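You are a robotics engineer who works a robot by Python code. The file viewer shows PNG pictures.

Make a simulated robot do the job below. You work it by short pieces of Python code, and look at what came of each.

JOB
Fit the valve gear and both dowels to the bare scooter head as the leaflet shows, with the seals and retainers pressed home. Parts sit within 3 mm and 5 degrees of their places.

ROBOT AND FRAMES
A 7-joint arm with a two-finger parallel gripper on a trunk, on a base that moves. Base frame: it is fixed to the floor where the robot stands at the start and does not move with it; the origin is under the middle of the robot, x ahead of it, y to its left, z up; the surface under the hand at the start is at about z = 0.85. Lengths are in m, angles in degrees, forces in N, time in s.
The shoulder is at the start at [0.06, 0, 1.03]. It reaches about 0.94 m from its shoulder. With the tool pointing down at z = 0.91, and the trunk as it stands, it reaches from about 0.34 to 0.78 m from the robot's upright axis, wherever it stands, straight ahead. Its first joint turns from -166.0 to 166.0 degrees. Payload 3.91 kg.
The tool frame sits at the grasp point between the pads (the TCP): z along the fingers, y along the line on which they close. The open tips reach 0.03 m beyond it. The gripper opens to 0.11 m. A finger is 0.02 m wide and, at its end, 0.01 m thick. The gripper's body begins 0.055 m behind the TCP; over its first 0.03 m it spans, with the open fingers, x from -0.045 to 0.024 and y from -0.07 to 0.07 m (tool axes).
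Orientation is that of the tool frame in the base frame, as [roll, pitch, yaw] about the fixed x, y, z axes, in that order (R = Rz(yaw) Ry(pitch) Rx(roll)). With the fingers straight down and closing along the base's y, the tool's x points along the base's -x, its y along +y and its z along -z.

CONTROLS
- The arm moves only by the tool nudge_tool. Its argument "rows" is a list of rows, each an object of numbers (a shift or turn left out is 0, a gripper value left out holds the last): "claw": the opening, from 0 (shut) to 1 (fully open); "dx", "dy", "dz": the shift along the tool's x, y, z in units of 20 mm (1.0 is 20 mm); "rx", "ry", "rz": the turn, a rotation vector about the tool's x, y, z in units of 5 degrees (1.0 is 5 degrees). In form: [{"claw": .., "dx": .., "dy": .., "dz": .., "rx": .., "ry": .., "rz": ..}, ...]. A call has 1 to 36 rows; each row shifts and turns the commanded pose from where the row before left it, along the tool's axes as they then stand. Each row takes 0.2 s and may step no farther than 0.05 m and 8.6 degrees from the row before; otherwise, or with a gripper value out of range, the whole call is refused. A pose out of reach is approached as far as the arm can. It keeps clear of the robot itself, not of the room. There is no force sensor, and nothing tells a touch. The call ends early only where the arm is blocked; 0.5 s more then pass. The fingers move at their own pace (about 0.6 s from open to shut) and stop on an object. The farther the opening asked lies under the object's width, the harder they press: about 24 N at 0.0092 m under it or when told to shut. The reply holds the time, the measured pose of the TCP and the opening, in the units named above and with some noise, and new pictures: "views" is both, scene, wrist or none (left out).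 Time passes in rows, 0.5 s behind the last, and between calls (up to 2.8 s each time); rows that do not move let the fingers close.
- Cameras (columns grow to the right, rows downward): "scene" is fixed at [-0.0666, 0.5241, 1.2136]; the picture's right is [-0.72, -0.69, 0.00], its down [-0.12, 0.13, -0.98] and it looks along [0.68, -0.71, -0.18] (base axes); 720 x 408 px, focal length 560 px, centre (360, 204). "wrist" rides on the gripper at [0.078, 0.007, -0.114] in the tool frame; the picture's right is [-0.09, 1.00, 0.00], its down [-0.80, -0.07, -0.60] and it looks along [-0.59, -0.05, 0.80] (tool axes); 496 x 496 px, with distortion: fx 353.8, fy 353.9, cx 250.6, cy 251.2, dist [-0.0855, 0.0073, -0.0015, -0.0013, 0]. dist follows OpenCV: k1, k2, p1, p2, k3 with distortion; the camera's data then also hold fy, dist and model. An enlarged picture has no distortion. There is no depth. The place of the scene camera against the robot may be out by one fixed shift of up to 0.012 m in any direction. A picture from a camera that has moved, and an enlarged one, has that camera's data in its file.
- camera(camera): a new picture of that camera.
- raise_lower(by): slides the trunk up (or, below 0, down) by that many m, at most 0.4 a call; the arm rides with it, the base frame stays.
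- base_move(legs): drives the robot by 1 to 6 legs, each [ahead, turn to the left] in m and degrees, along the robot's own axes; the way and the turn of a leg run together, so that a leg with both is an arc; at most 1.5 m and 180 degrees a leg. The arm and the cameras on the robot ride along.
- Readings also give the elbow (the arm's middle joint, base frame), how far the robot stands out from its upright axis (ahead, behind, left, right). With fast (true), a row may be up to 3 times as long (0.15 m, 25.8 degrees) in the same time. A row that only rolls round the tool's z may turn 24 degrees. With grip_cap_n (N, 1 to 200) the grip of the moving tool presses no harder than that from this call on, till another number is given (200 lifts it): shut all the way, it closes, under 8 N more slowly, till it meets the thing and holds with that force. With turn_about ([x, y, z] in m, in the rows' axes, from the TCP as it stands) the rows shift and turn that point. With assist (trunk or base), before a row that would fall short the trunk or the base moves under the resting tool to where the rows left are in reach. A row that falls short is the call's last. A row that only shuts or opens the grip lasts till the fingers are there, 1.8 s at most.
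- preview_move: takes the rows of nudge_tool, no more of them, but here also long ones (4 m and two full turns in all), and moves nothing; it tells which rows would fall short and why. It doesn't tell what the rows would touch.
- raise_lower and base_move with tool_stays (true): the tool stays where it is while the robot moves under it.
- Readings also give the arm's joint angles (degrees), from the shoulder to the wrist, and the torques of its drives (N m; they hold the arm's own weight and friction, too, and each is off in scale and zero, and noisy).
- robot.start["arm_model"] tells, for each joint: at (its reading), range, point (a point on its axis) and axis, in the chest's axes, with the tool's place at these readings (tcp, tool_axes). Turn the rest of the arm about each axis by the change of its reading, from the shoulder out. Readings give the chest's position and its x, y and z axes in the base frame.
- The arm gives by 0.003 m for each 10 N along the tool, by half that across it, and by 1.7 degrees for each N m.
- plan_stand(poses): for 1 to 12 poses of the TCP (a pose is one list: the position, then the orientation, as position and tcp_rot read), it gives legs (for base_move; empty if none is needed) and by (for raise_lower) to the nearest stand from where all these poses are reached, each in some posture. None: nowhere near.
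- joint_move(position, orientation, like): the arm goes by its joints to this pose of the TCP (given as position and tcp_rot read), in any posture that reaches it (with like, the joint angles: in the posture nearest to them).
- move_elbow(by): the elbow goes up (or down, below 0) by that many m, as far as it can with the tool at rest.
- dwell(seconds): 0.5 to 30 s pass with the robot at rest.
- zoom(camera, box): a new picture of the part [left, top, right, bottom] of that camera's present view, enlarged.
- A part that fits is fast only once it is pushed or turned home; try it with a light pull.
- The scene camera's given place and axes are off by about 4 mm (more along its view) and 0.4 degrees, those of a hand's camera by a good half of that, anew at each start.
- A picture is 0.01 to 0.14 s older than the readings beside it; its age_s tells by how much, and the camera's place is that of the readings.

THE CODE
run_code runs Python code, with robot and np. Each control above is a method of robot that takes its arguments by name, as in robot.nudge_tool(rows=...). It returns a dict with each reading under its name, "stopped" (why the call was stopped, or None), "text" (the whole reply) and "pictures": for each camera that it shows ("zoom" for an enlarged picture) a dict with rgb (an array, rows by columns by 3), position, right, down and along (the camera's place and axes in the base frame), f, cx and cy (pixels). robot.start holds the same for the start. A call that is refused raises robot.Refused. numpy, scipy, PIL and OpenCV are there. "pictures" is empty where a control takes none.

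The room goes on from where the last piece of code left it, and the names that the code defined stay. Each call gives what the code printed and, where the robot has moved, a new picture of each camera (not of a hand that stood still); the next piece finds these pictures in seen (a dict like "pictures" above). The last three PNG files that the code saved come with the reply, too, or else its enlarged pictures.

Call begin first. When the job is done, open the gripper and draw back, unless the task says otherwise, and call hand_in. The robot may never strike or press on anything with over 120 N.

Request:
begin()

```text
The code runs in /workdir/runs/start0.
t: 0.0
position: [0.4016, -0.091, 1.1899]
tcp_rot: [-180.0, -0.1, 179.9]
opening: 0.1099
joint angles: [26.0, -5.5, 10.2, 104.3, 1.0, 81.1, -16.0]
joint torques: [-0.29, -7.26, -0.38, -8.09, -0.03, 0.03, 0.02]
elbow: [0.0616, 0.0088, 1.4108]
trunk travel left (down, up): [-0.475, 0.135]
robot x, y, heading: [-0.0018, -0.0014, -0.1]
stands out: [0.45, 0.25, 0.258, 0.258]
chest position: [0.0001, 0.0003, 1.0301]
chest axes: [[1.0, 0.0, 0.0], [0.0, 1.0, -0.0001], [0.0, 0.0001, 1.0]]
at 0 s; pictures: scene, wrist
```

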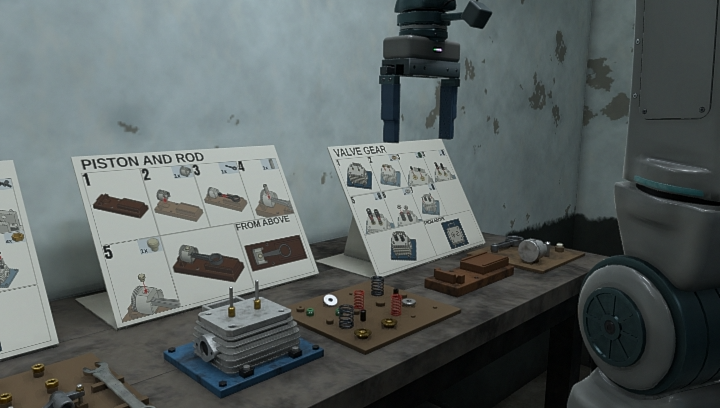

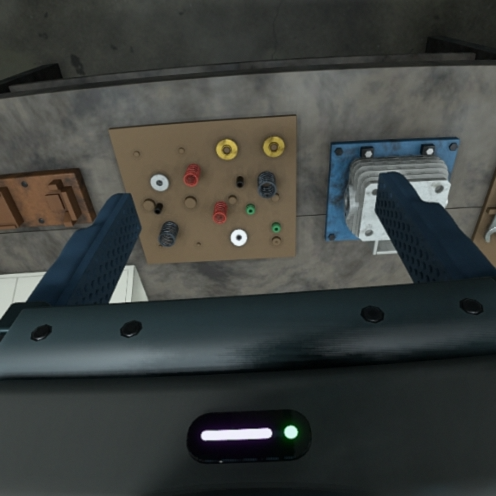

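```python
print(robot.start.keys())
for k,v in robot.start.items():
    if k not in('pictures','text'): print(k,v)
from PIL import Image
def save(p,name):
    Image.fromarray(p['rgb']).save(name)
r=robot.zoom(camera='scene',box=[320,135,495,285])
p=r['pictures']['zoom']; print({k:v for k,v in p.items() if k!='rgb'}, p['rgb'].shape)
save(p,'a.png')
r=robot.zoom(camera='scene',box=[280,260,460,360]); save(r['pictures']['zoom'],'b.png')
r=robot.zoom(camera='scene',box=[160,270,340,400]); save(r['pictures']['zoom'],'c.png')
```

```text
dict_keys(['stopped', 'text', 't', 'position', 'tcp_rot', 'opening', 'joint angles', 'joint torques', 'elbow', 'trunk travel left (down, up)', 'robot x, y, heading', 'stands out', 'chest position', 'chest axes', 'pictures', 'arm_model'])
stopped None
t 0.0
position [0.4016, -0.091, 1.1899]
tcp_rot [-180.0, -0.1, 179.9]
opening 0.1099
joint angles [26.0, -5.5, 10.2, 104.3, 1.0, 81.1, -16.0]
joint torques [-0.29, -7.26, -0.38, -8.09, -0.03, 0.03, 0.02]
elbow [0.0616, 0.0088, 1.4108]
trunk travel left (down, up) [-0.475, 0.135]
robot x, y, heading [-0.0018, -0.0014, -0.1]
stands out [0.45, 0.25, 0.258, 0.258]
chest position [0.0001, 0.0003, 1.0301]
chest axes [[1.0, 0.0, 0.0], [0.0, 1.0, -0.0001], [0.0, 0.0001, 1.0]]
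arm_model {'at': [26.02, -5.51, 10.19, 104.28, 0.97, 81.1, -15.96], 'range': [[-164.0, 164.0], [-84.0, 118.0], [-147.0, 147.0], [2.0, 147.0], [-164.0, 164.0], [-115.0, 115.0], [-172.0, 172.0]], 'point': [[0.06, 0.0, -0.1599], [0.06, -0.0001, 0.0001], [0.0501, 0.0047, 0.1135], [0.0634, 0.0057, 0.3819], [0.1755, -0.0258, 0.402], [0.4015, -0.0908, 0.3653], [0.4016, -0.0908, 0.2953]], 'axis': [[0.0, 0.0001, -1.0], [0.4387, 0.8986, 0.0001], [-0.0863, 0.0421, 0.9954], [0.2736, 0.9617, -0.0169], [0.9497, -0.2729, -0.154], [0.2761, 0.9611, -0.0003], [0.0007, -0.0005, -1.0]], 'slides': [False, False, False, False, False, False, False], 'tcp': [0.4017, -0.0909, 0.1603], 'tool_axes': [[-1.0, 0.0011, -0.0007], [0.0011, 1.0, -0.0005], [0.0007, -0.0005, -1.0]]}
{'position': array([-0.0666,  0.5241,  1.2136]), 'right': array([-0.7247, -0.689 ,  0.    ]), 'down': array([-0.1232,  0.1296, -0.9839]), 'along': array([ 0.6779, -0.713 , -0.1788]), 'f': 1524.5, 'cx': 230.8, 'cy': 187.7, 'age_s': 0.042} (408, 720, 3)
at 0 s; pictures: a.png, b.png, c.png
```

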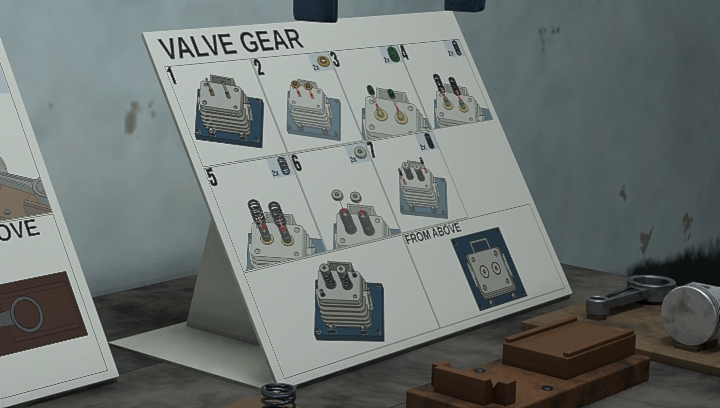

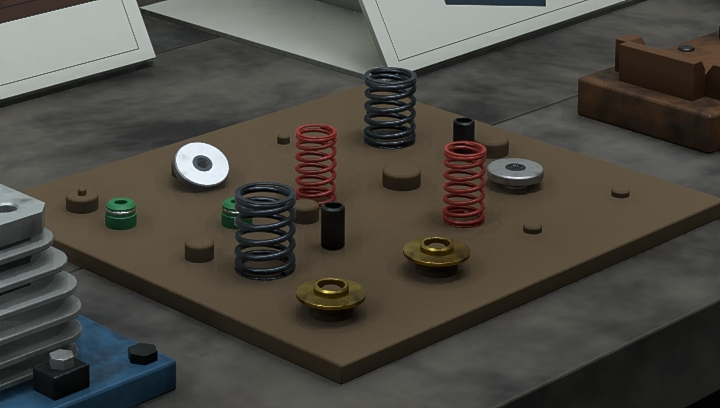

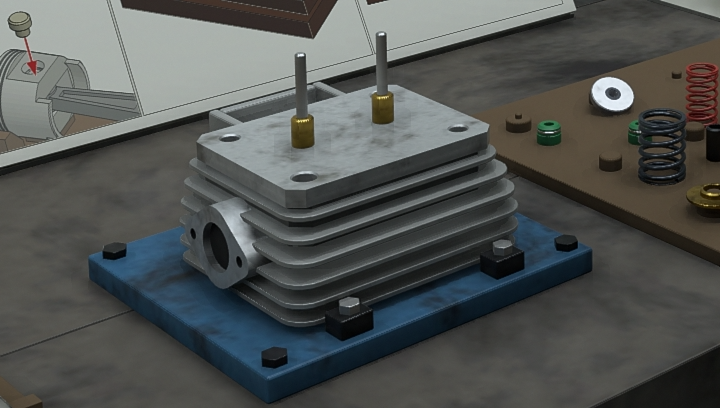

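```python
r=robot.zoom(camera='scene',box=[325,145,405,195]); save(r['pictures']['zoom'],'a.png')
r=robot.zoom(camera='scene',box=[385,140,465,190]); save(r['pictures']['zoom'],'b.png')
r=robot.zoom(camera='scene',box=[355,182,455,238]); save(r['pictures']['zoom'],'c.png')
```

```text
at 0 s; pictures: a.png, b.png, c.png
```

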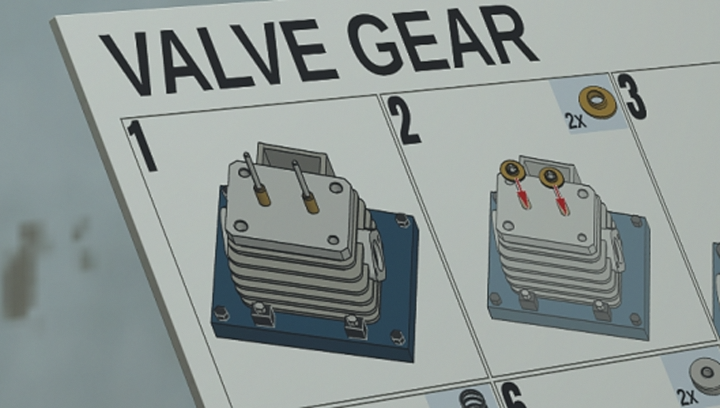

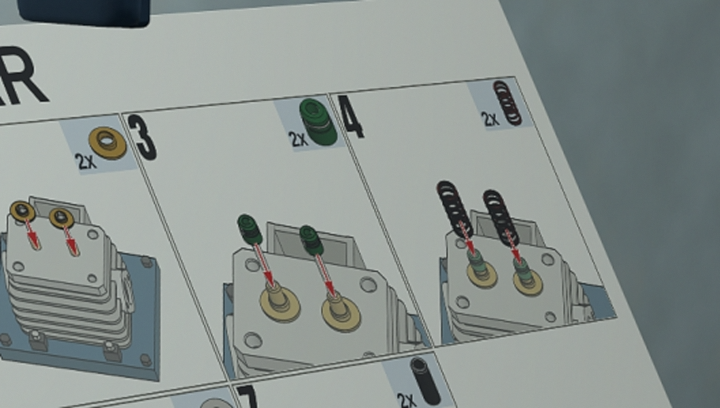

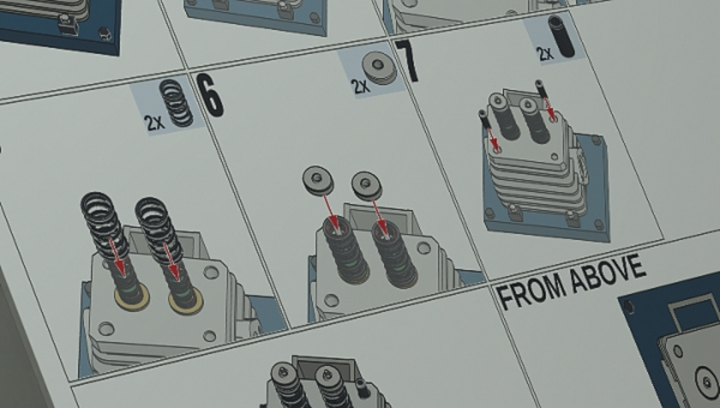

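```python
r=robot.zoom(camera='scene',box=[380,210,480,268]); save(r['pictures']['zoom'],'a.png')
r=robot.zoom(camera='wrist',box=[110,95,310,295]); save(r['pictures']['zoom'],'b.png')
p=r['pictures']['zoom']; print({k:v for k,v in p.items() if k!='rgb'}, p['rgb'].shape)
r=robot.zoom(camera='wrist',box=[310,110,480,280]); save(r['pictures']['zoom'],'c.png')
r=robot.camera(camera='wrist');p=r['pictures']['wrist']; print({k:v for k,v in p.items() if k!='rgb'}, p['rgb'].shape)
print(r['text'])
```

```text
{'position': array([ 0.3238, -0.0837,  1.3047]), 'right': array([0.0885, 0.9961, 0.001 ]), 'down': array([ 0.8006, -0.0718,  0.5949]), 'along': array([ 0.5926, -0.0519, -0.8039]), 'f': 855.2, 'cx': 349.2, 'cy': 388.1, 'age_s': 0.025} (496, 496, 3)
{'position': array([ 0.3238, -0.0837,  1.3047]), 'right': array([0.0885, 0.9961, 0.001 ]), 'down': array([ 0.8006, -0.0718,  0.5949]), 'along': array([ 0.5926, -0.0519, -0.8039]), 'f': 353.8, 'cx': 250.6, 'cy': 251.2, 'fy': 353.9, 'dist': array([-0.0855,  0.0073, -0.0015, -0.0013,  0.    ]), 'model': 'radial', 'age_s': 0.025} (496, 496, 3)
taken
at 0 s; pictures: a.png, b.png, c.png
```

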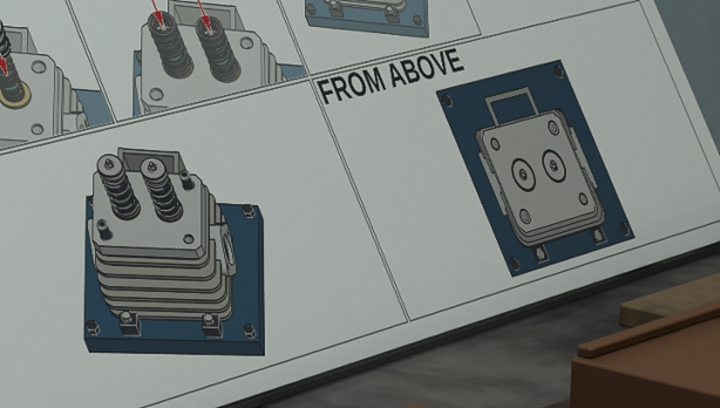

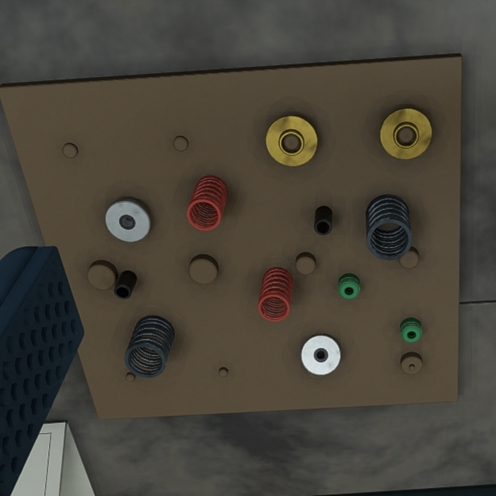

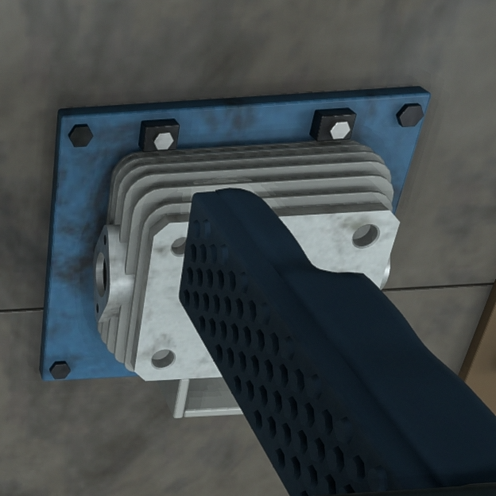

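```python
import cv2, json
from scipy.spatial.transform import Rotation as Rot
np.set_printoptions(precision=4,suppress=True,linewidth=150)
def ray(p,u,v):
    if 'dist' in p and p.get('dist') is not None:
        K=np.array([[p['f'],0,p['cx']],[0,p.get('fy',p['f']),p['cy']],[0,0,1]])
        x,y=cv2.undistortPoints(np.array([[[u,v]]],float),K,np.array(p['dist'],float))[0,0]
    else:
        x=(u-p['cx'])/p['f']; y=(v-p['cy'])/p['f']
    d=x*np.array(p['right'])+y*np.array(p['down'])+np.array(p['along'])
    return np.array(p['position']),d/np.linalg.norm(d)
def proj(p,X):
    X=np.atleast_2d(X)-np.array(p['position'])
    c=np.stack([X@p['right'],X@p['down'],X@p['along']],1)
    if 'dist' in p and p.get('dist') is not None:
        K=np.array([[p['f'],0,p['cx']],[0,p.get('fy',p['f']),p['cy']],[0,0,1]])
        return cv2.projectPoints(c,np.zeros(3),np.zeros(3),K,np.array(p['dist'],float))[0][:,0]
    return np.stack([p['cx']+p['f']*c[:,0]/c[:,2],p['cy']+p['f']*c[:,1]/c[:,2]],1)
def tri(obs):
    A=np.zeros((3,3));b=np.zeros(3);rs=[]
    for p,u,v in obs:
        o,d=ray(p,u,v);M=np.eye(3)-np.outer(d,d);A+=M;b+=M@o;rs.append((o,M))
    X=np.linalg.solve(A,b)
    return X,[round(float(np.linalg.norm(M@(X-o)))*1000,2) for o,M in rs]
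def onz(p,u,v,z):
    o,d=ray(p,u,v);return o+d*(z-o[2])/d[2]
sb=robot.zoom(camera='scene',box=[280,260,460,360])['pictures']['zoom']
sc=robot.zoom(camera='scene',box=[160,270,340,400])['pictures']['zoom']
wb=robot.zoom(camera='wrist',box=[110,95,310,295])['pictures']['zoom']
wc=robot.zoom(camera='wrist',box=[310,110,480,280])['pictures']['zoom']
for n,a,b in [('seat1',(331,286),(406,135)),('seat2',(436,244),(291,142)),('seal1',(121,201),(412,332)),('ret_tilt',(202,163),(321,354)),('ret2',(516,167),(128,220)),('out1',(265,191),(389,241)),('out2',(390,75),(147,359)),('in1',(316,131),(274,307)),('in2',(464,148),(204,214)),('dow1',(333,205),(323,227)),('dow2',(463,120),(123,291)),('corner',(342,368),(461,57))]:
    print(n,*tri([(sb,*a),(wb,*b)]))
for n,a,b in [('hole_nearleft',(304,177),(366,235)),('hole_nearright',(458,128),(180,245)),('bolt',(566,240),(80,135)),('bolt',(274,355),(410,115))]:
    print(n,*tri([(sc,*a),(wc,*b)]))
print(onz(sc,302,146,0.935),onz(sc,382,121,0.935))
```

```text
seat1 [ 0.4865 -0.0667  0.869 ] [2.16, 2.16]
seat2 [ 0.485  -0.1268  0.8689] [2.26, 2.26]
seal1 [ 0.6089 -0.0687  0.8697] [2.93, 2.93]
ret_tilt [ 0.62   -0.1256  0.8689] [2.48, 2.48]
ret2 [ 0.5215 -0.2232  0.8667] [1.88, 1.88]
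out1 [ 0.5352 -0.0795  0.891 ] [1.94, 1.94]
out2 [ 0.5988 -0.2257  0.8913] [1.99, 1.99]
in1 [ 0.5708 -0.1465  0.8906] [2.08, 2.08]
in2 [ 0.5114 -0.1751  0.8904] [2.08, 2.08]
dow1 [ 0.5309 -0.1149  0.8764] [2.0, 2.0]
dow2 [ 0.5607 -0.2336  0.8765] [2.12, 2.12]
corner [ 0.453  -0.0366  0.8566] [1.91, 1.91]
hole_nearleft [0.5353 0.1328 0.921 ] [2.53, 2.53]
hole_nearright [0.5334 0.052  0.9207] [2.75, 2.75]
bolt [0.5005 0.017  0.8658] [2.63, 2.63]
bolt [0.5046 0.1697 0.8658] [2.78, 2.78]
[0.54   0.1324 0.935 ] [0.5394 0.0918 0.935 ]
at 0 s; pictures: 013_zoom.png, 014_zoom.png, 015_zoom.png
```

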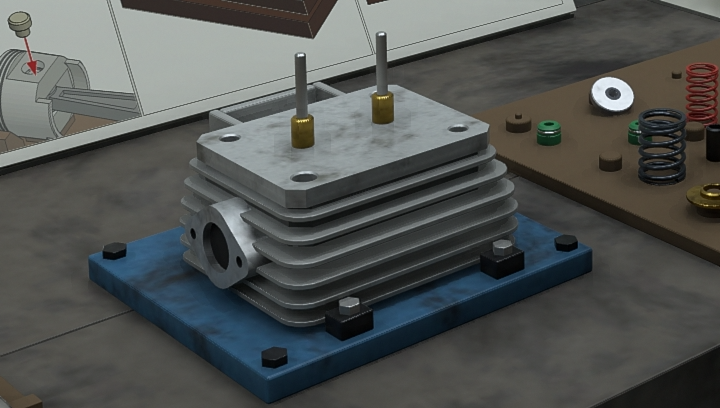

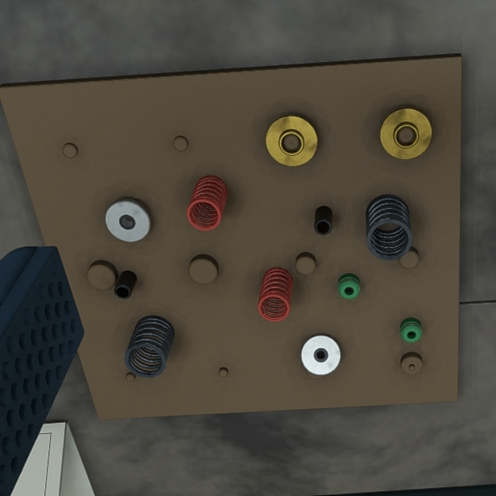

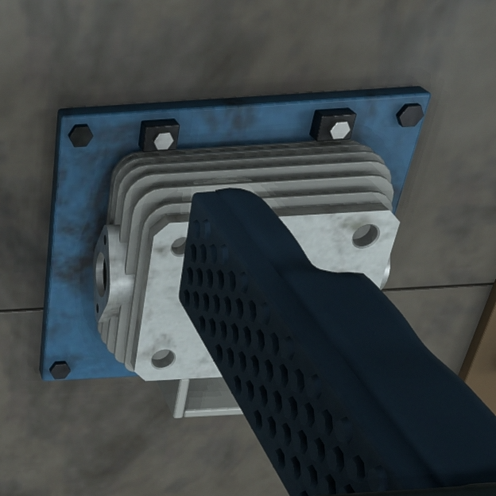

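```python
def Rm(rpy): return Rot.from_euler('xyz',rpy,degrees=True).as_matrix()
def rpy(R): return Rot.from_matrix(R).as_euler('xyz',degrees=True)
RD=np.array([[-1.,0,0],[0,1,0],[0,0,-1]])
def Rz(a): return Rot.from_euler('z',a,degrees=True).as_matrix()
def Ry(a): return Rot.from_euler('y',a,degrees=True).as_matrix()
def Rx(a): return Rot.from_euler('x',a,degrees=True).as_matrix()
S={'p':np.array(robot.start['position']),'R':Rm(robot.start['tcp_rot']),'last':robot.start}
def mkrows(p0,R0,p1,R1,step=0.03,astep=7.0,claw=None):
    dp=p1-p0; rv=Rot.from_matrix(R0.T@R1).as_rotvec()
    n=int(max(1,np.ceil(np.linalg.norm(dp)/step-1e-9),np.ceil(np.degrees(np.linalg.norm(rv))/astep-1e-9)))
    rows=[];R=R0.copy()
    for i in range(n):
        d=R.T@(dp/n)/0.02; a=np.degrees(rv/n)/5
        row=dict(dx=float(d[0]),dy=float(d[1]),dz=float(d[2]),rx=float(a[0]),ry=float(a[1]),rz=float(a[2]))
        if claw is not None: row['claw']=float(claw)
        rows.append(row); R=R@Rot.from_rotvec(rv/n).as_matrix()
    return rows
def show(r,tag=''):
    print(tag,'t',r['t'],'pos',r['position'],'rot',r['tcp_rot'],'open',r['opening'],'err_mm',((np.array(r['position'])-S['p'])*1000).round(1),'stopped',r['stopped'])
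def go(p=None,R=None,step=0.03,astep=7.0,claw=None,views='none',quiet=False,hold=0,**kw):
    p=S['p'].copy() if p is None else np.array(p,float); R=S['R'].copy() if R is None else R
    rows=mkrows(S['p'],S['R'],p,R,step,astep,claw)+[{'dx':0.0}]*hold
    while rows:
        ch,rows=rows[:36],rows[36:]
        r=robot.nudge_tool(rows=ch,views=views if not rows else 'none',**kw)
        S['last']=r
        if r['stopped']:
            print('STOPPED',r['text']); S['p']=np.array(r['position']);S['R']=Rm(r['tcp_rot']); raise RuntimeError('stopped')
    S['p']=p;S['R']=R
    if not quiet: show(r)
    return r
rs=[robot.dwell(seconds=0.5) for i in range(6)]
for r in rs: print(r['position'],r['tcp_rot'],r['joint angles'],r['joint torques'],r['opening'])
r=go([0.54,0.092,1.08],RD,views='both'); print(r['text'])
```

```text
[0.4017, -0.0909, 1.1899] [-180.0, -0.1, 179.9] [26.0, -5.5, 10.2, 104.3, 1.0, 81.1, -16.0] [-0.49, -7.6, -0.33, -8.18, 0.0, 0.07, -0.01] 0.1099
[0.4016, -0.091, 1.1899] [-180.0, -0.1, 179.9] [26.0, -5.5, 10.2, 104.3, 1.0, 81.1, -16.0] [-0.43, -7.44, -0.3, -8.3, -0.05, 0.03, -0.01] 0.1099
[0.4016, -0.091, 1.1899] [-180.0, -0.1, 179.9] [26.0, -5.5, 10.2, 104.3, 1.0, 81.1, -16.0] [-0.33, -7.29, -0.24, -8.09, -0.04, 0.0, 0.01] 0.1099
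[0.4016, -0.091, 1.1899] [-180.0, -0.1, 179.9] [26.0, -5.5, 10.2, 104.3, 1.0, 81.1, -16.0] [-0.22, -7.26, -0.42, -8.25, -0.07, 0.0, -0.03] 0.1099
[0.4016, -0.091, 1.1899] [-180.0, -0.1, 179.9] [26.0, -5.5, 10.2, 104.3, 1.0, 81.1, -16.0] [-0.27, -7.23, -0.25, -8.14, -0.06, 0.03, 0.01] 0.1099
[0.4016, -0.091, 1.1899] [-180.0, -0.1, 179.9] [26.0, -5.5, 10.2, 104.3, 1.0, 81.1, -16.0] [-0.55, -7.27, -0.34, -8.22, -0.04, 0.01, 0.0] 0.1099
 t 5.3 pos [0.5437, 0.094, 1.083] rot [-179.9, -0.1, 179.9] open 0.1099 err_mm [3.7 2.  3. ] stopped None
t: 5.3
position: [0.5437, 0.094, 1.083]
tcp_rot: [-179.9, -0.1, 179.9]
opening: 0.1099
joint angles: [6.3, 18.8, 22.1, 93.7, -7.6, 68.9, 17.5]
joint torques: [0.1, -15.12, 1.4, -7.6, 0.04, -0.1, -0.02]
elbow: [0.2181, -0.0026, 1.3782]
joints allow a turn about the tool's z of: [160.0, -230.0]
trunk travel left (down, up): [-0.475, 0.135]
robot x, y, heading: [-0.0018, -0.0014, -0.1]
stands out: [0.591, 0.25, 0.258, 0.258]
chest position: [-0.0003, 0.0001, 1.0302]
chest axes: [[1.0, 0.0, 0.0004], [0.0, 1.0, 0.0002], [-0.0004, -0.0002, 1.0]]
at 5 s; pictures: scene, wrist
```

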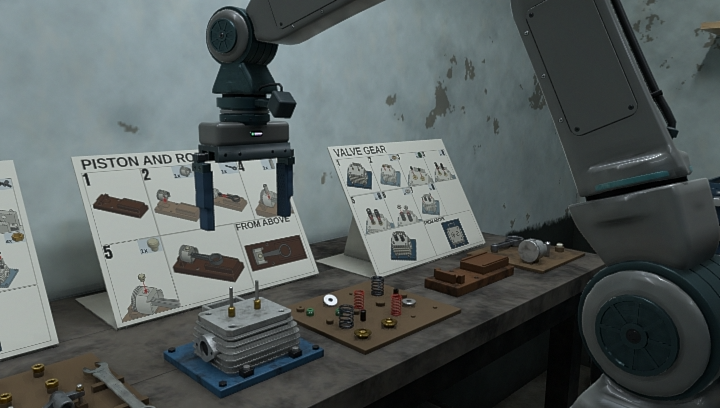

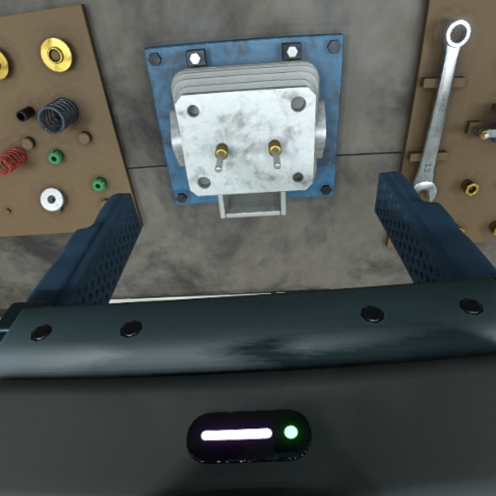

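```python
show(robot.dwell(seconds=1.0))
r=go(); r=go()
r=go(S['p']+[0.01,0,0]); r=go(S['p']+[0,0.01,0]); r=go(S['p']+[0,0,0.01]); r=go(S['p']-[0.01,0.01,0.01]); r=go()
print(r['text'])
print(robot.preview_move(rows=[{'dx':0.0}])['text'])
```

```text
t 6.3 pos [0.5439, 0.0939, 1.0827] rot [-180.0, -0.1, 179.9] open 0.1099 err_mm [3.9 1.9 2.7] stopped None
 t 6.6 pos [0.5439, 0.0939, 1.0827] rot [-180.0, -0.1, 179.9] open 0.1099 err_mm [3.9 1.9 2.7] stopped None
 t 6.9 pos [0.5439, 0.0939, 1.0827] rot [-180.0, -0.1, 179.9] open 0.1099 err_mm [3.9 1.9 2.7] stopped None
 t 7.6 pos [0.5507, 0.0917, 1.0808] rot [-180.0, -0.1, 179.9] open 0.1099 err_mm [ 0.7 -0.3  0.8] stopped None
 t 8.3 pos [0.5511, 0.1017, 1.0816] rot [-179.9, -0.1, 179.9] open 0.1099 err_mm [ 1.1 -0.3  1.6] stopped None
 t 9.0 pos [0.552, 0.1021, 1.0914] rot [-180.0, -0.1, 179.9] open 0.1099 err_mm [2.  0.1 1.4] stopped None
 t 9.6 pos [0.5393, 0.092, 1.0813] rot [-180.0, 0.0, 180.0] open 0.1099 err_mm [-0.7  0.   1.3] stopped None
 t 9.9 pos [0.5389, 0.0915, 1.0811] rot [-180.0, -0.1, 179.9] open 0.1099 err_mm [-1.1 -0.5  1.1] stopped None
t: 9.9
position: [0.5389, 0.0915, 1.0811]
tcp_rot: [-180.0, -0.1, 179.9]
opening: 0.1099
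joint angles: [6.4, 18.5, 21.8, 94.5, -7.3, 68.4, 17.1]
joint torques: [-0.27, -14.71, 1.24, -8.06, -0.02, 0.11, 0.04]
elbow: [0.2144, -0.0028, 1.3799]
joints allow a turn about the tool's z of: [160.0, -230.0]
trunk travel left (down, up): [-0.475, 0.135]
robot x, y, heading: [-0.0018, -0.0014, -0.1]
stands out: [0.589, 0.25, 0.258, 0.258]
chest position: [0.0002, 0.0004, 1.0301]
chest axes: [[1.0, 0.0, -0.0001], [0.0, 1.0, -0.0001], [0.0001, 0.0001, 1.0]]
every row is in reach
at 10 s; pictures: scene, wrist
```

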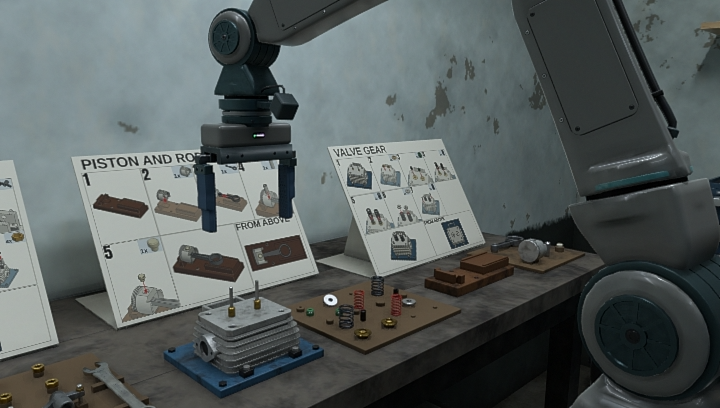

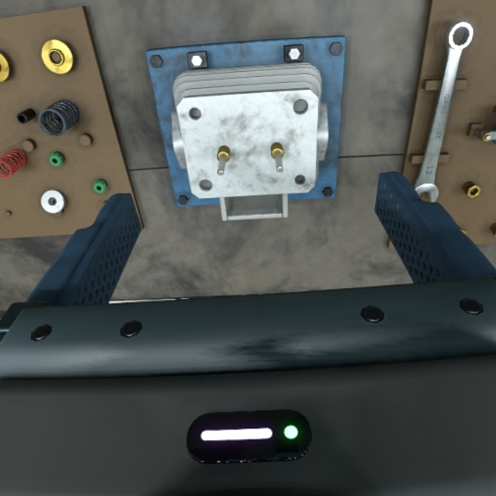

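```python
p0=S['p'].copy()
for d in ([0.001,0,0],[0.001,0,0],[0.001,0,0],[0,0.001,0],[0,0.001,0],[0,0,-0.001],[0,0,-0.001],[0,0,-0.001],[-0.001,0,0],[-0.001,0,0]):
    go(S['p']+d)
print('slow')
go(p0+[0.02,0,0],step=0.004); go(p0+[0.02,0,-0.02],step=0.004); go(p0+[0.02,0.02,-0.02],step=0.004);go(p0+[0.02,0.02,0],step=0.004); go(p0,step=0.004)
show(robot.dwell(seconds=2))
```

```text
t 10.4 pos [0.5417, 0.0919, 1.0811] rot [-180.0, -0.1, 179.9] open 0.1099 err_mm [ 0.7 -0.1  1.1] stopped None
 t 10.9 pos [0.5431, 0.0929, 1.0798] rot [-180.0, -0.1, 179.9] open 0.1099 err_mm [ 1.1  0.9 -0.2] stopped None
 t 11.5 pos [0.5442, 0.0908, 1.0807] rot [-180.0, -0.1, 179.9] open 0.1099 err_mm [ 1.2 -1.2  0.7] stopped None
 t 12.1 pos [0.5441, 0.0931, 1.0807] rot [-180.0, -0.1, 179.9] open 0.1099 err_mm [1.1 0.1 0.7] stopped None
 t 12.7 pos [0.5435, 0.0949, 1.0812] rot [-180.0, 0.0, 179.9] open 0.1099 err_mm [0.5 0.9 1.2] stopped None
 t 13.1 pos [0.5434, 0.0937, 1.0799] rot [-180.0, 0.0, 179.9] open 0.1099 err_mm [ 0.4 -0.3  0.9] stopped None
 t 13.6 pos [0.5439, 0.095, 1.0792] rot [-180.0, -0.1, 179.9] open 0.1099 err_mm [0.9 1.  1.2] stopped None
 t 13.9 pos [0.5438, 0.0951, 1.0789] rot [-180.0, -0.1, 179.9] open 0.1099 err_mm [0.8 1.1 1.9] stopped None
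 t 14.5 pos [0.5428, 0.0942, 1.0782] rot [-180.0, 0.0, 179.9] open 0.1099 err_mm [0.8 0.2 1.2] stopped None
 t 14.8 pos [0.5425, 0.0943, 1.0784] rot [-180.0, -0.1, 179.9] open 0.1099 err_mm [1.5 0.3 1.4] stopped None
slow
 t 16.1 pos [0.5607, 0.0919, 1.0804] rot [-180.0, -0.1, 179.9] open 0.1099 err_mm [ 0.7 -0.1  0.4] stopped None
 t 17.5 pos [0.5607, 0.0918, 1.0604] rot [-179.9, -0.1, 179.9] open 0.1099 err_mm [ 0.7 -0.2  0.4] stopped None
 t 18.9 pos [0.5611, 0.1121, 1.0603] rot [-179.9, -0.1, 179.9] open 0.1099 err_mm [1.1 0.1 0.3] stopped None
 t 20.3 pos [0.5616, 0.1106, 1.0803] rot [-180.0, -0.1, 179.9] open 0.1099 err_mm [ 1.6 -1.4  0.3] stopped None
 t 22.3 pos [0.5413, 0.0924, 1.0805] rot [-180.0, 0.0, 179.9] open 0.1099 err_mm [1.3 0.4 0.5] stopped None
 t 24.3 pos [0.5414, 0.0925, 1.0804] rot [-180.0, -0.1, 179.9] open 0.1099 err_mm [1.4 0.5 0.4] stopped None
at 24 s; pictures: scene, wrist
```

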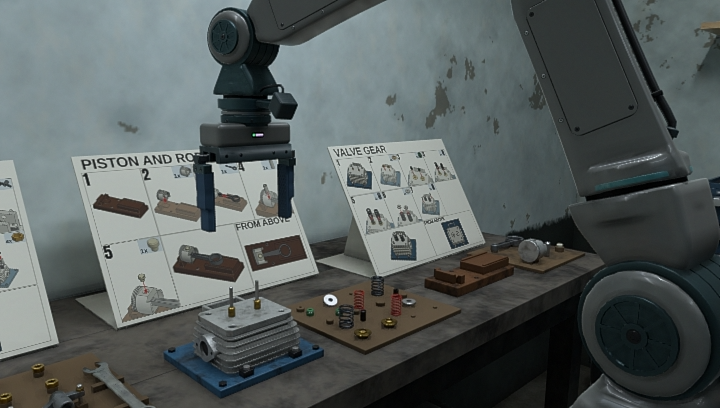

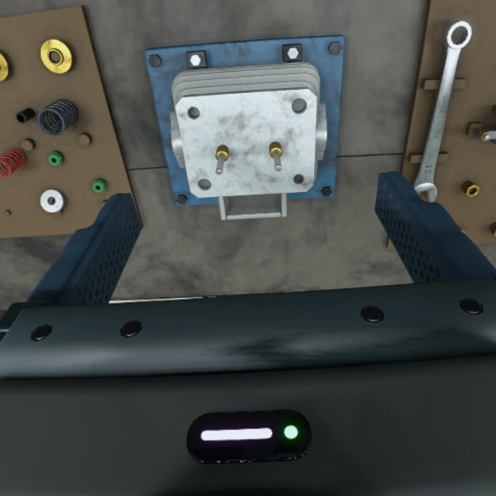

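```python
for i in range(8):
    r=go(S['p']+[0,0.0002,0],quiet=True); print(r['t'],r['position'],((np.array(r['position'])-S['p'])*1000).round(1),r['joint angles'],r['chest position'])
print()
for i in range(8):
    r=go(S['p']+[0,0,-0.0003],quiet=True,hold=3); print(r['t'],r['position'],((np.array(r['position'])-S['p'])*1000).round(1),r['joint angles'],r['chest position'])
print()
for i in range(6):
    r=go(S['p']+[0,0,-0.002],step=0.0005,quiet=True); print(r['t'],r['position'],((np.array(r['position'])-S['p'])*1000).round(1),r['joint angles'],r['chest position'])
```

```text
24.5 [0.5414, 0.0925, 1.0804] [1.4 0.3 0.4] [5.8, 18.5, 21.1, 94.3, -7.1, 68.5, 17.0] [0.0002, 0.0004, 1.0301]
24.8 [0.5414, 0.0925, 1.0804] [1.4 0.1 0.4] [5.8, 18.5, 21.1, 94.3, -7.1, 68.5, 17.0] [0.0002, 0.0004, 1.0301]
25.1 [0.5414, 0.0925, 1.0804] [ 1.4 -0.1  0.4] [5.8, 18.5, 21.1, 94.3, -7.1, 68.5, 17.0] [0.0002, 0.0004, 1.0301]
25.4 [0.5414, 0.0925, 1.0804] [ 1.4 -0.3  0.4] [5.8, 18.5, 21.1, 94.3, -7.1, 68.5, 17.0] [0.0002, 0.0004, 1.0301]
26.0 [0.5405, 0.094, 1.0814] [0.5 1.  1.4] [5.7, 18.4, 21.2, 94.4, -7.1, 68.5, 17.1] [0.0001, 0.0004, 1.0301]
26.2 [0.5405, 0.094, 1.0814] [0.5 0.8 1.4] [5.7, 18.4, 21.2, 94.4, -7.1, 68.5, 17.2] [0.0002, 0.0004, 1.0301]
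26.5 [0.5406, 0.094, 1.0815] [0.6 0.6 1.5] [5.7, 18.4, 21.2, 94.4, -7.1, 68.5, 17.2] [0.0002, 0.0004, 1.0301]
27.0 [0.5425, 0.094, 1.0811] [2.5 0.4 1.1] [5.6, 18.6, 21.2, 94.2, -7.2, 68.5, 17.3] [0.0003, 0.0004, 1.0301]

27.8 [0.5423, 0.0939, 1.0811] [2.3 0.3 1.4] [5.6, 18.6, 21.2, 94.2, -7.1, 68.5, 17.3] [0.0002, 0.0004, 1.0301]
28.7 [0.5409, 0.0943, 1.0798] [0.9 0.7 0.4] [5.6, 18.6, 21.2, 94.3, -7.2, 68.4, 17.3] [0.0002, 0.0004, 1.0301]
29.6 [0.5409, 0.0943, 1.0798] [0.9 0.7 0.7] [5.6, 18.6, 21.2, 94.3, -7.2, 68.4, 17.3] [0.0002, 0.0004, 1.0301]
30.5 [0.5402, 0.0936, 1.0794] [ 0.2 -0.   0.6] [5.6, 18.6, 21.1, 94.6, -7.1, 68.2, 17.2] [0.0001, 0.0004, 1.0301]
31.4 [0.5413, 0.0927, 1.0787] [ 1.3 -0.9  0.2] [5.7, 18.7, 21.1, 94.5, -7.2, 68.2, 17.1] [0.0002, 0.0004, 1.0301]
32.3 [0.5416, 0.0935, 1.0792] [ 1.6 -0.1  1. ] [5.6, 18.6, 21.1, 94.6, -7.2, 68.1, 17.2] [0.0001, 0.0004, 1.0301]
33.2 [0.5417, 0.0934, 1.0792] [ 1.7 -0.2  1.3] [5.6, 18.6, 21.1, 94.6, -7.2, 68.1, 17.2] [0.0002, 0.0004, 1.0301]
34.4 [0.5415, 0.0931, 1.0794] [ 1.5 -0.5  1.8] [5.6, 18.7, 21.1, 94.3, -7.2, 68.3, 17.2] [0.0002, 0.0004, 1.0301]

35.5 [0.5398, 0.0943, 1.0761] [-0.2  0.7  0.5] [5.6, 18.6, 21.1, 95.0, -7.2, 67.7, 17.2] [0.0002, 0.0004, 1.0301]
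36.5 [0.5399, 0.0934, 1.0749] [-0.1 -0.2  1.3] [5.6, 18.7, 21.1, 95.1, -7.2, 67.5, 17.3] [0.0001, 0.0004, 1.0301]
37.4 [0.5402, 0.0941, 1.073] [0.2 0.5 1.4] [5.5, 18.8, 21.0, 95.2, -7.3, 67.3, 17.3] [0.0002, 0.0004, 1.0301]
38.5 [0.5407, 0.0941, 1.07] [0.7 0.5 0.4] [5.5, 19.0, 21.0, 95.4, -7.3, 66.9, 17.4] [0.0002, 0.0004, 1.0301]
39.6 [0.5402, 0.0943, 1.0679] [0.2 0.7 0.3] [5.5, 19.1, 21.0, 95.6, -7.4, 66.6, 17.4] [0.0002, 0.0004, 1.0301]
40.4 [0.5418, 0.0944, 1.0664] [1.8 0.8 0.8] [5.4, 19.2, 20.9, 95.7, -7.4, 66.4, 17.5] [0.0001, 0.0004, 1.0301]
at 40 s; pictures: scene, wrist
```

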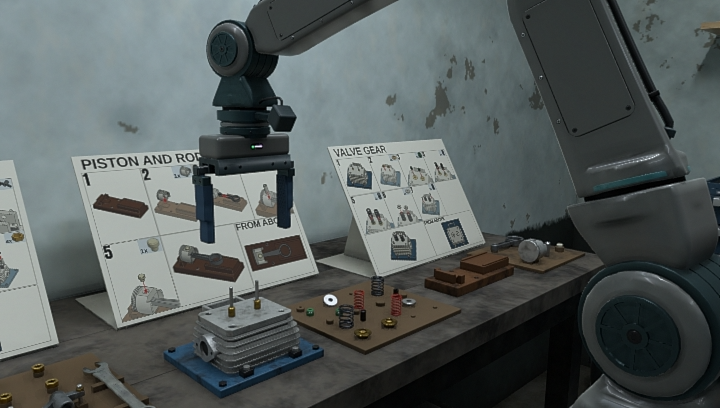

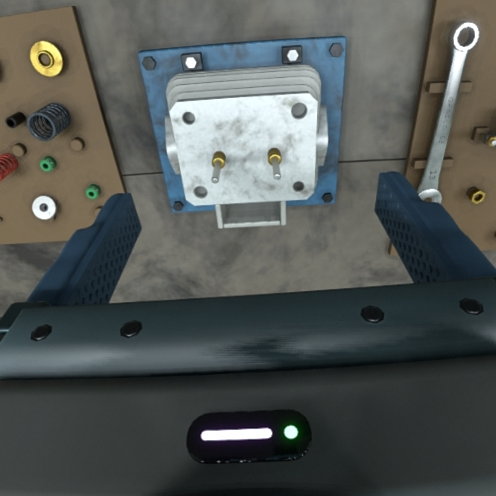

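```python
def zoom_at(X,half,cam='wrist',ref=None):
    """zoom on world point X, half = half-width of the box in px of the plain picture"""
    p=robot.camera(camera=cam)['pictures'][cam] if ref is None else ref
    u,v=proj(p,X)[0]; H,W=p['rgb'].shape[:2]
    hw=half*W/H
    u=min(max(u,hw),W-hw); v=min(max(v,half),H-half)
    return robot.zoom(camera=cam,box=[float(u-hw),float(v-half),float(u+hw),float(v+half)])['pictures']['zoom']
r=go([0.56,0.092,1.01],RD,step=0.015)
z=zoom_at([0.56,0.092,0.925],110); save(z,'a.png')
z1=zoom_at([0.56,0.072,0.94],42); save(z1,'b.png')
z2=zoom_at([0.56,0.092,0.945],30,'scene'); save(z2,'c.png')
print({k:v for k,v in z1.items() if k!='rgb'})
```

```text
t 41.7 pos [0.5596, 0.0922, 1.0099] rot [-179.9, -0.1, 180.0] open 0.1099 err_mm [-0.4  0.2 -0.1] stopped None
{'position': array([0.4827, 0.0991, 1.1248]), 'right': array([ 0.0899,  0.9959, -0.0007]), 'down': array([ 0.801 , -0.0719,  0.5943]), 'along': array([ 0.5919, -0.054 , -0.8043]), 'f': 2051.5, 'cx': 458.1, 'cy': 731.8, 'age_s': 0.045}
at 42 s; pictures: scene, wrist, a.png, b.png, c.png
```

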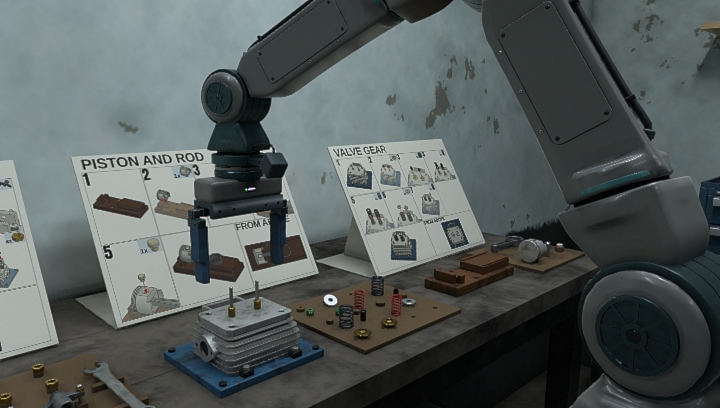

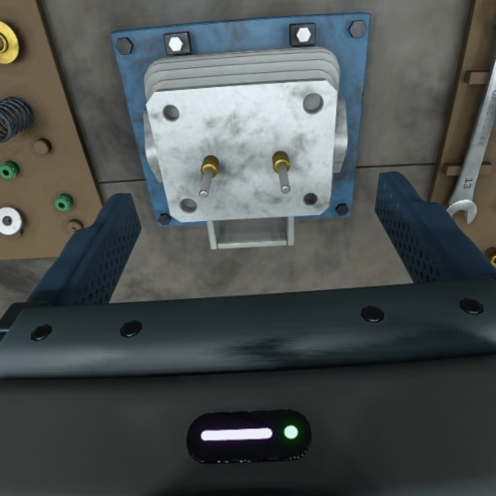

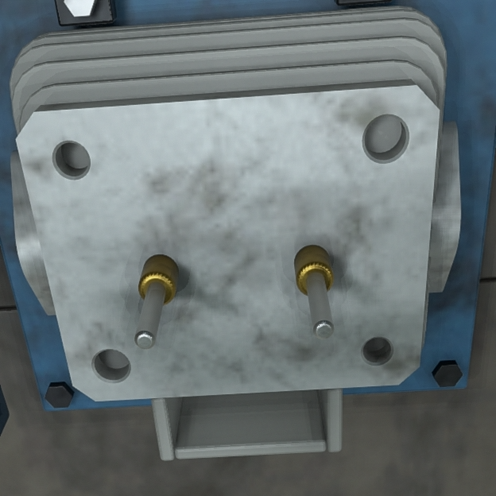

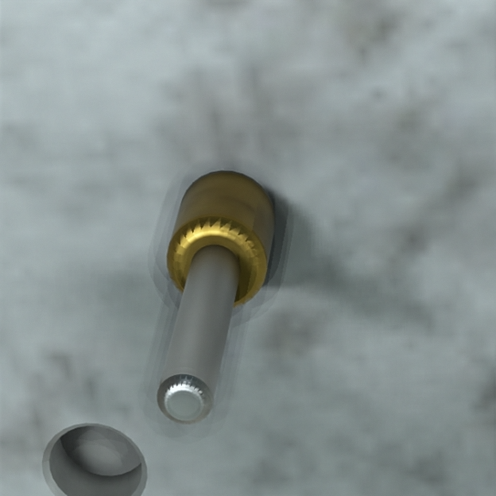

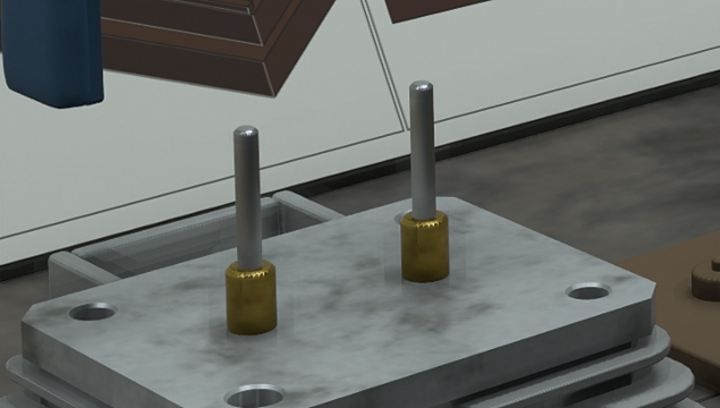

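```python
import pickle
def snap(X,half,dw=0.5):
    r=robot.dwell(seconds=dw); S['last']=r
    z=zoom_at(X,half); z['tp']=np.array(r['position']); z['tr']=np.array(r['tcp_rot']); z['q']=np.array(r['joint angles'])
    return z
HC=np.array([0.563,0.092,0.925])
views=[]
poses=[([0.56,0.092,1.01],RD),([0.52,0.092,1.01],RD),([0.60,0.092,1.02],RD),([0.55,0.092,1.07],RD),
       ([0.55,0.08,1.02],Rz(35)@RD),([0.555,0.075,1.02],Rz(75)@RD),([0.55,0.10,1.02],Rz(-35)@RD),([0.555,0.11,1.02],Rz(-75)@RD),
       ([0.53,0.092,1.02],Ry(-15)@RD),([0.59,0.092,1.03],Ry(15)@RD),([0.55,0.12,1.03],Rx(-15)@RD),([0.55,0.06,1.03],Rx(15)@RD)]
for p,R in poses:
    go(p,R,step=0.015)
    views.append(snap(HC,105))
go([0.54,0.092,1.05],RD)
def sheet(ims,cols,name,scale=1.0):
    ims=[i['rgb'] if isinstance(i,dict) else i for i in ims]
    h=max(i.shape[0] for i in ims);w=max(i.shape[1] for i in ims);rows=(len(ims)+cols-1)//cols
    M=np.zeros((rows*h,cols*w,3),np.uint8)
    for k,i in enumerate(ims): M[(k//cols)*h:(k//cols)*h+i.shape[0],(k%cols)*w:(k%cols)*w+i.shape[1]]=i
    if scale!=1: M=cv2.resize(M,None,fx=scale,fy=scale,interpolation=cv2.INTER_AREA)
    Image.fromarray(M).save(name)
sheet(views,4,'a.png',0.7)
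```

```text
t 42.0 pos [0.5598, 0.0923, 1.0099] rot [-180.0, -0.1, 179.9] open 0.1099 err_mm [-0.2  0.3 -0.1] stopped None
 t 43.6 pos [0.5221, 0.0932, 1.0103] rot [-180.0, 0.0, 179.9] open 0.1099 err_mm [2.1 1.2 0.3] stopped None
 t 45.7 pos [0.6019, 0.0895, 1.0202] rot [-180.0, -0.2, 179.9] open 0.1099 err_mm [ 1.9 -2.5  0.2] stopped None
 t 47.6 pos [0.5496, 0.0915, 1.0716] rot [-180.0, 0.0, 179.9] open 0.1099 err_mm [-0.4 -0.5  1.6] stopped None
 t 49.6 pos [0.5509, 0.0789, 1.0201] rot [-179.9, 0.0, -145.0] open 0.1099 err_mm [ 0.9 -1.1  0.1] stopped None
 t 51.7 pos [0.5554, 0.0744, 1.0201] rot [179.9, -0.1, -104.9] open 0.1099 err_mm [ 0.4 -0.6  0.1] stopped None
 t 55.8 pos [0.5521, 0.0998, 1.0204] rot [-179.8, 0.4, 145.1] open 0.1099 err_mm [ 2.1 -0.2  0.4] stopped None
 t 57.9 pos [0.556, 0.1103, 1.022] rot [180.0, 0.0, 105.0] open 0.1099 err_mm [1.  0.3 2. ] stopped None
 t 61.1 pos [0.5311, 0.0928, 1.0202] rot [179.9, 15.1, -180.0] open 0.1099 err_mm [1.1 0.8 0.2] stopped None
 t 63.1 pos [0.5888, 0.0916, 1.0309] rot [179.9, -14.9, -179.9] open 0.1099 err_mm [-1.2 -0.4  0.9] stopped None
 t 64.9 pos [0.5509, 0.119, 1.0296] rot [-164.9, 0.1, -179.9] open 0.1099 err_mm [ 0.9 -1.  -0.4] stopped None
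 t 66.9 pos [0.5511, 0.0601, 1.0319] rot [165.1, 0.1, -179.9] open 0.1099 err_mm [1.1 0.1 1.9] stopped None
 t 68.7 pos [0.5402, 0.0915, 1.0499] rot [-179.8, 0.2, -179.9] open 0.1099 err_mm [ 0.2 -0.5 -0.1] stopped None
at 69 s; pictures: scene, wrist, a.png
```

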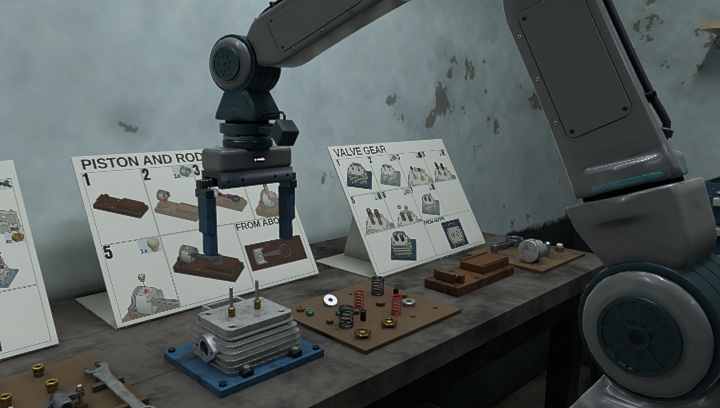

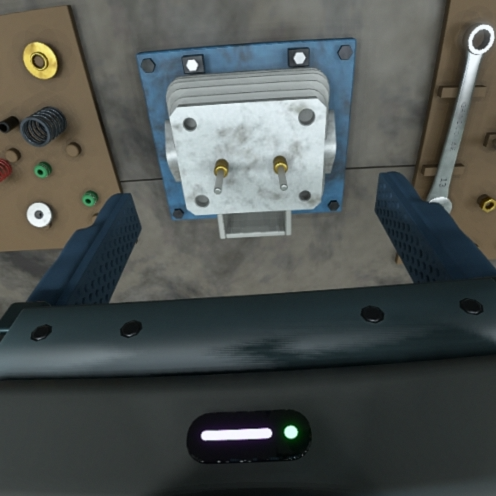

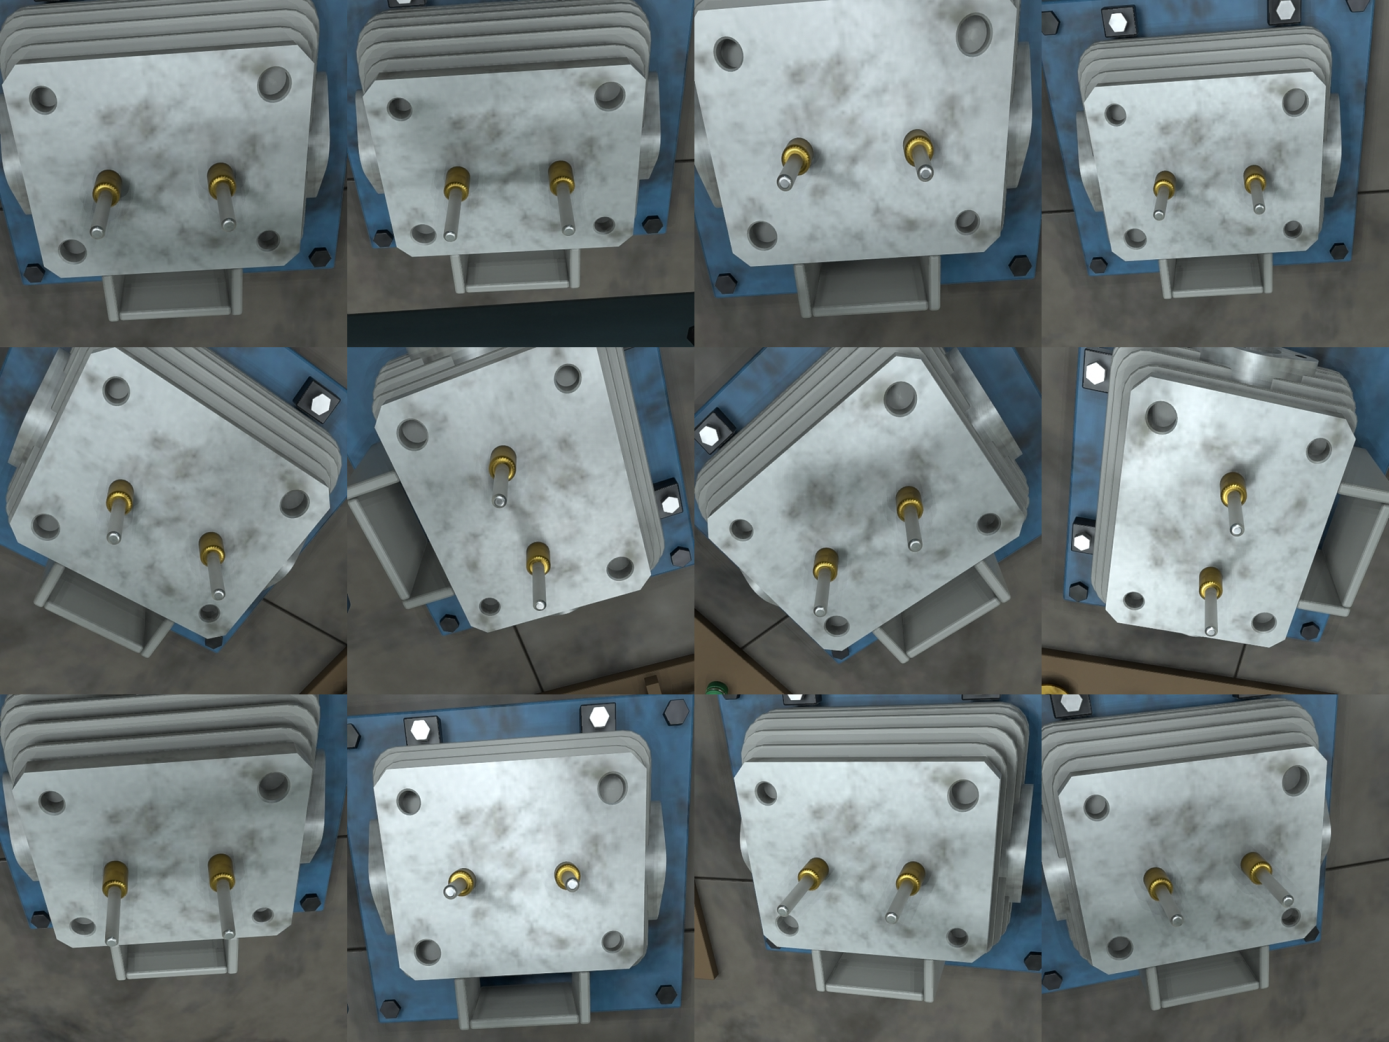

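```python
from scipy.optimize import least_squares
from scipy.ndimage import map_coordinates, gaussian_filter
CAL=np.zeros(6)  # camera-frame shift (m) and rotvec
def fix(p,cal=None):
    cal=CAL if cal is None else cal
    if p.get('fixed'): return p
    Rc=np.stack([p['right'],p['down'],p['along']],1)
    U,_,Vt=np.linalg.svd(Rc);Rc=U@Vt
    R2=Rc@Rot.from_rotvec(cal[3:6]).as_matrix()
    q=dict(p);q['position']=np.array(p['position'])+Rc@cal[:3];q['right'],q['down'],q['along']=R2.T;q['fixed']=True
    return q
def rect(p,c,half,res=0.0002,color=False):
    n=int(round(2*half/res));g=(np.arange(n)-(n-1)/2)*res
    Y,X=np.meshgrid(c[1]+g,c[0]+g)  # rows:+x, cols:+y
    P=np.stack([X.ravel(),Y.ravel(),np.full(X.size,c[2])],1)
    uv=proj(p,P).reshape(n,n,2).astype(np.float32)
    im=cv2.remap(p['rgb'],uv[...,0],uv[...,1],cv2.INTER_CUBIC)
    return im if color else im.astype(np.float32).mean(2)
def circ_edge(p,c,r0,dr,sign=1,n=72,normal=(0,0,1),chan=None):
    """edge points of a level circle; sign=+1: brighter outside"""
    g=p['rgb'].astype(np.float32).mean(2) if chan is None else chan(p['rgb'].astype(np.float32))
    g=gaussian_filter(g,0.7)
    out=[]
    rr=np.linspace(r0-dr,r0+dr,61)
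    for a in np.linspace(0,2*np.pi,n,endpoint=False):
        P=np.array(c)+np.outer(rr,[np.cos(a),np.sin(a),0]);uv=proj(p,P)
        s=map_coordinates(g,[uv[:,1],uv[:,0]],order=1,mode='nearest');d=np.gradient(gaussian_filter(s,1.0))
        d=d*sign if sign else np.abs(d)
        k=np.argmax(d)
        if 0<k<60:
            w=np.clip(d[max(k-3,0):k+4]-d[k]*0.5,0,None);rk=(rr[max(k-3,0):k+4]*w).sum()/w.sum()
            out.append(np.array(c)+rk*np.array([np.cos(a),np.sin(a),0]))
    return np.array(out)
def fitcirc(P,r=None,fs=0.0001):
    c=P[:,:2].mean(0);r0=np.linalg.norm(P[:,:2]-c,axis=1).mean()
    if r is None:
        s=least_squares(lambda x:np.linalg.norm(P[:,:2]-x[:2],axis=1)-x[2],[*c,r0],loss='cauchy',f_scale=fs,x_scale=1e-3)
        return np.array([s.x[0],s.x[1],P[0,2]]),s.x[2],np.median(np.abs(s.fun))
    s=least_squares(lambda x:np.linalg.norm(P[:,:2]-x[:2],axis=1)-r,c,loss='cauchy',f_scale=fs,x_scale=1e-3)
    return np.array([s.x[0],s.x[1],P[0,2]]),r,np.median(np.abs(s.fun))
sheet([rect(v,[0.563,0.092,0.921],0.06,0.0003,True) for v in views],4,'a.png')
```

```text
at 69 s; pictures: a.png
```

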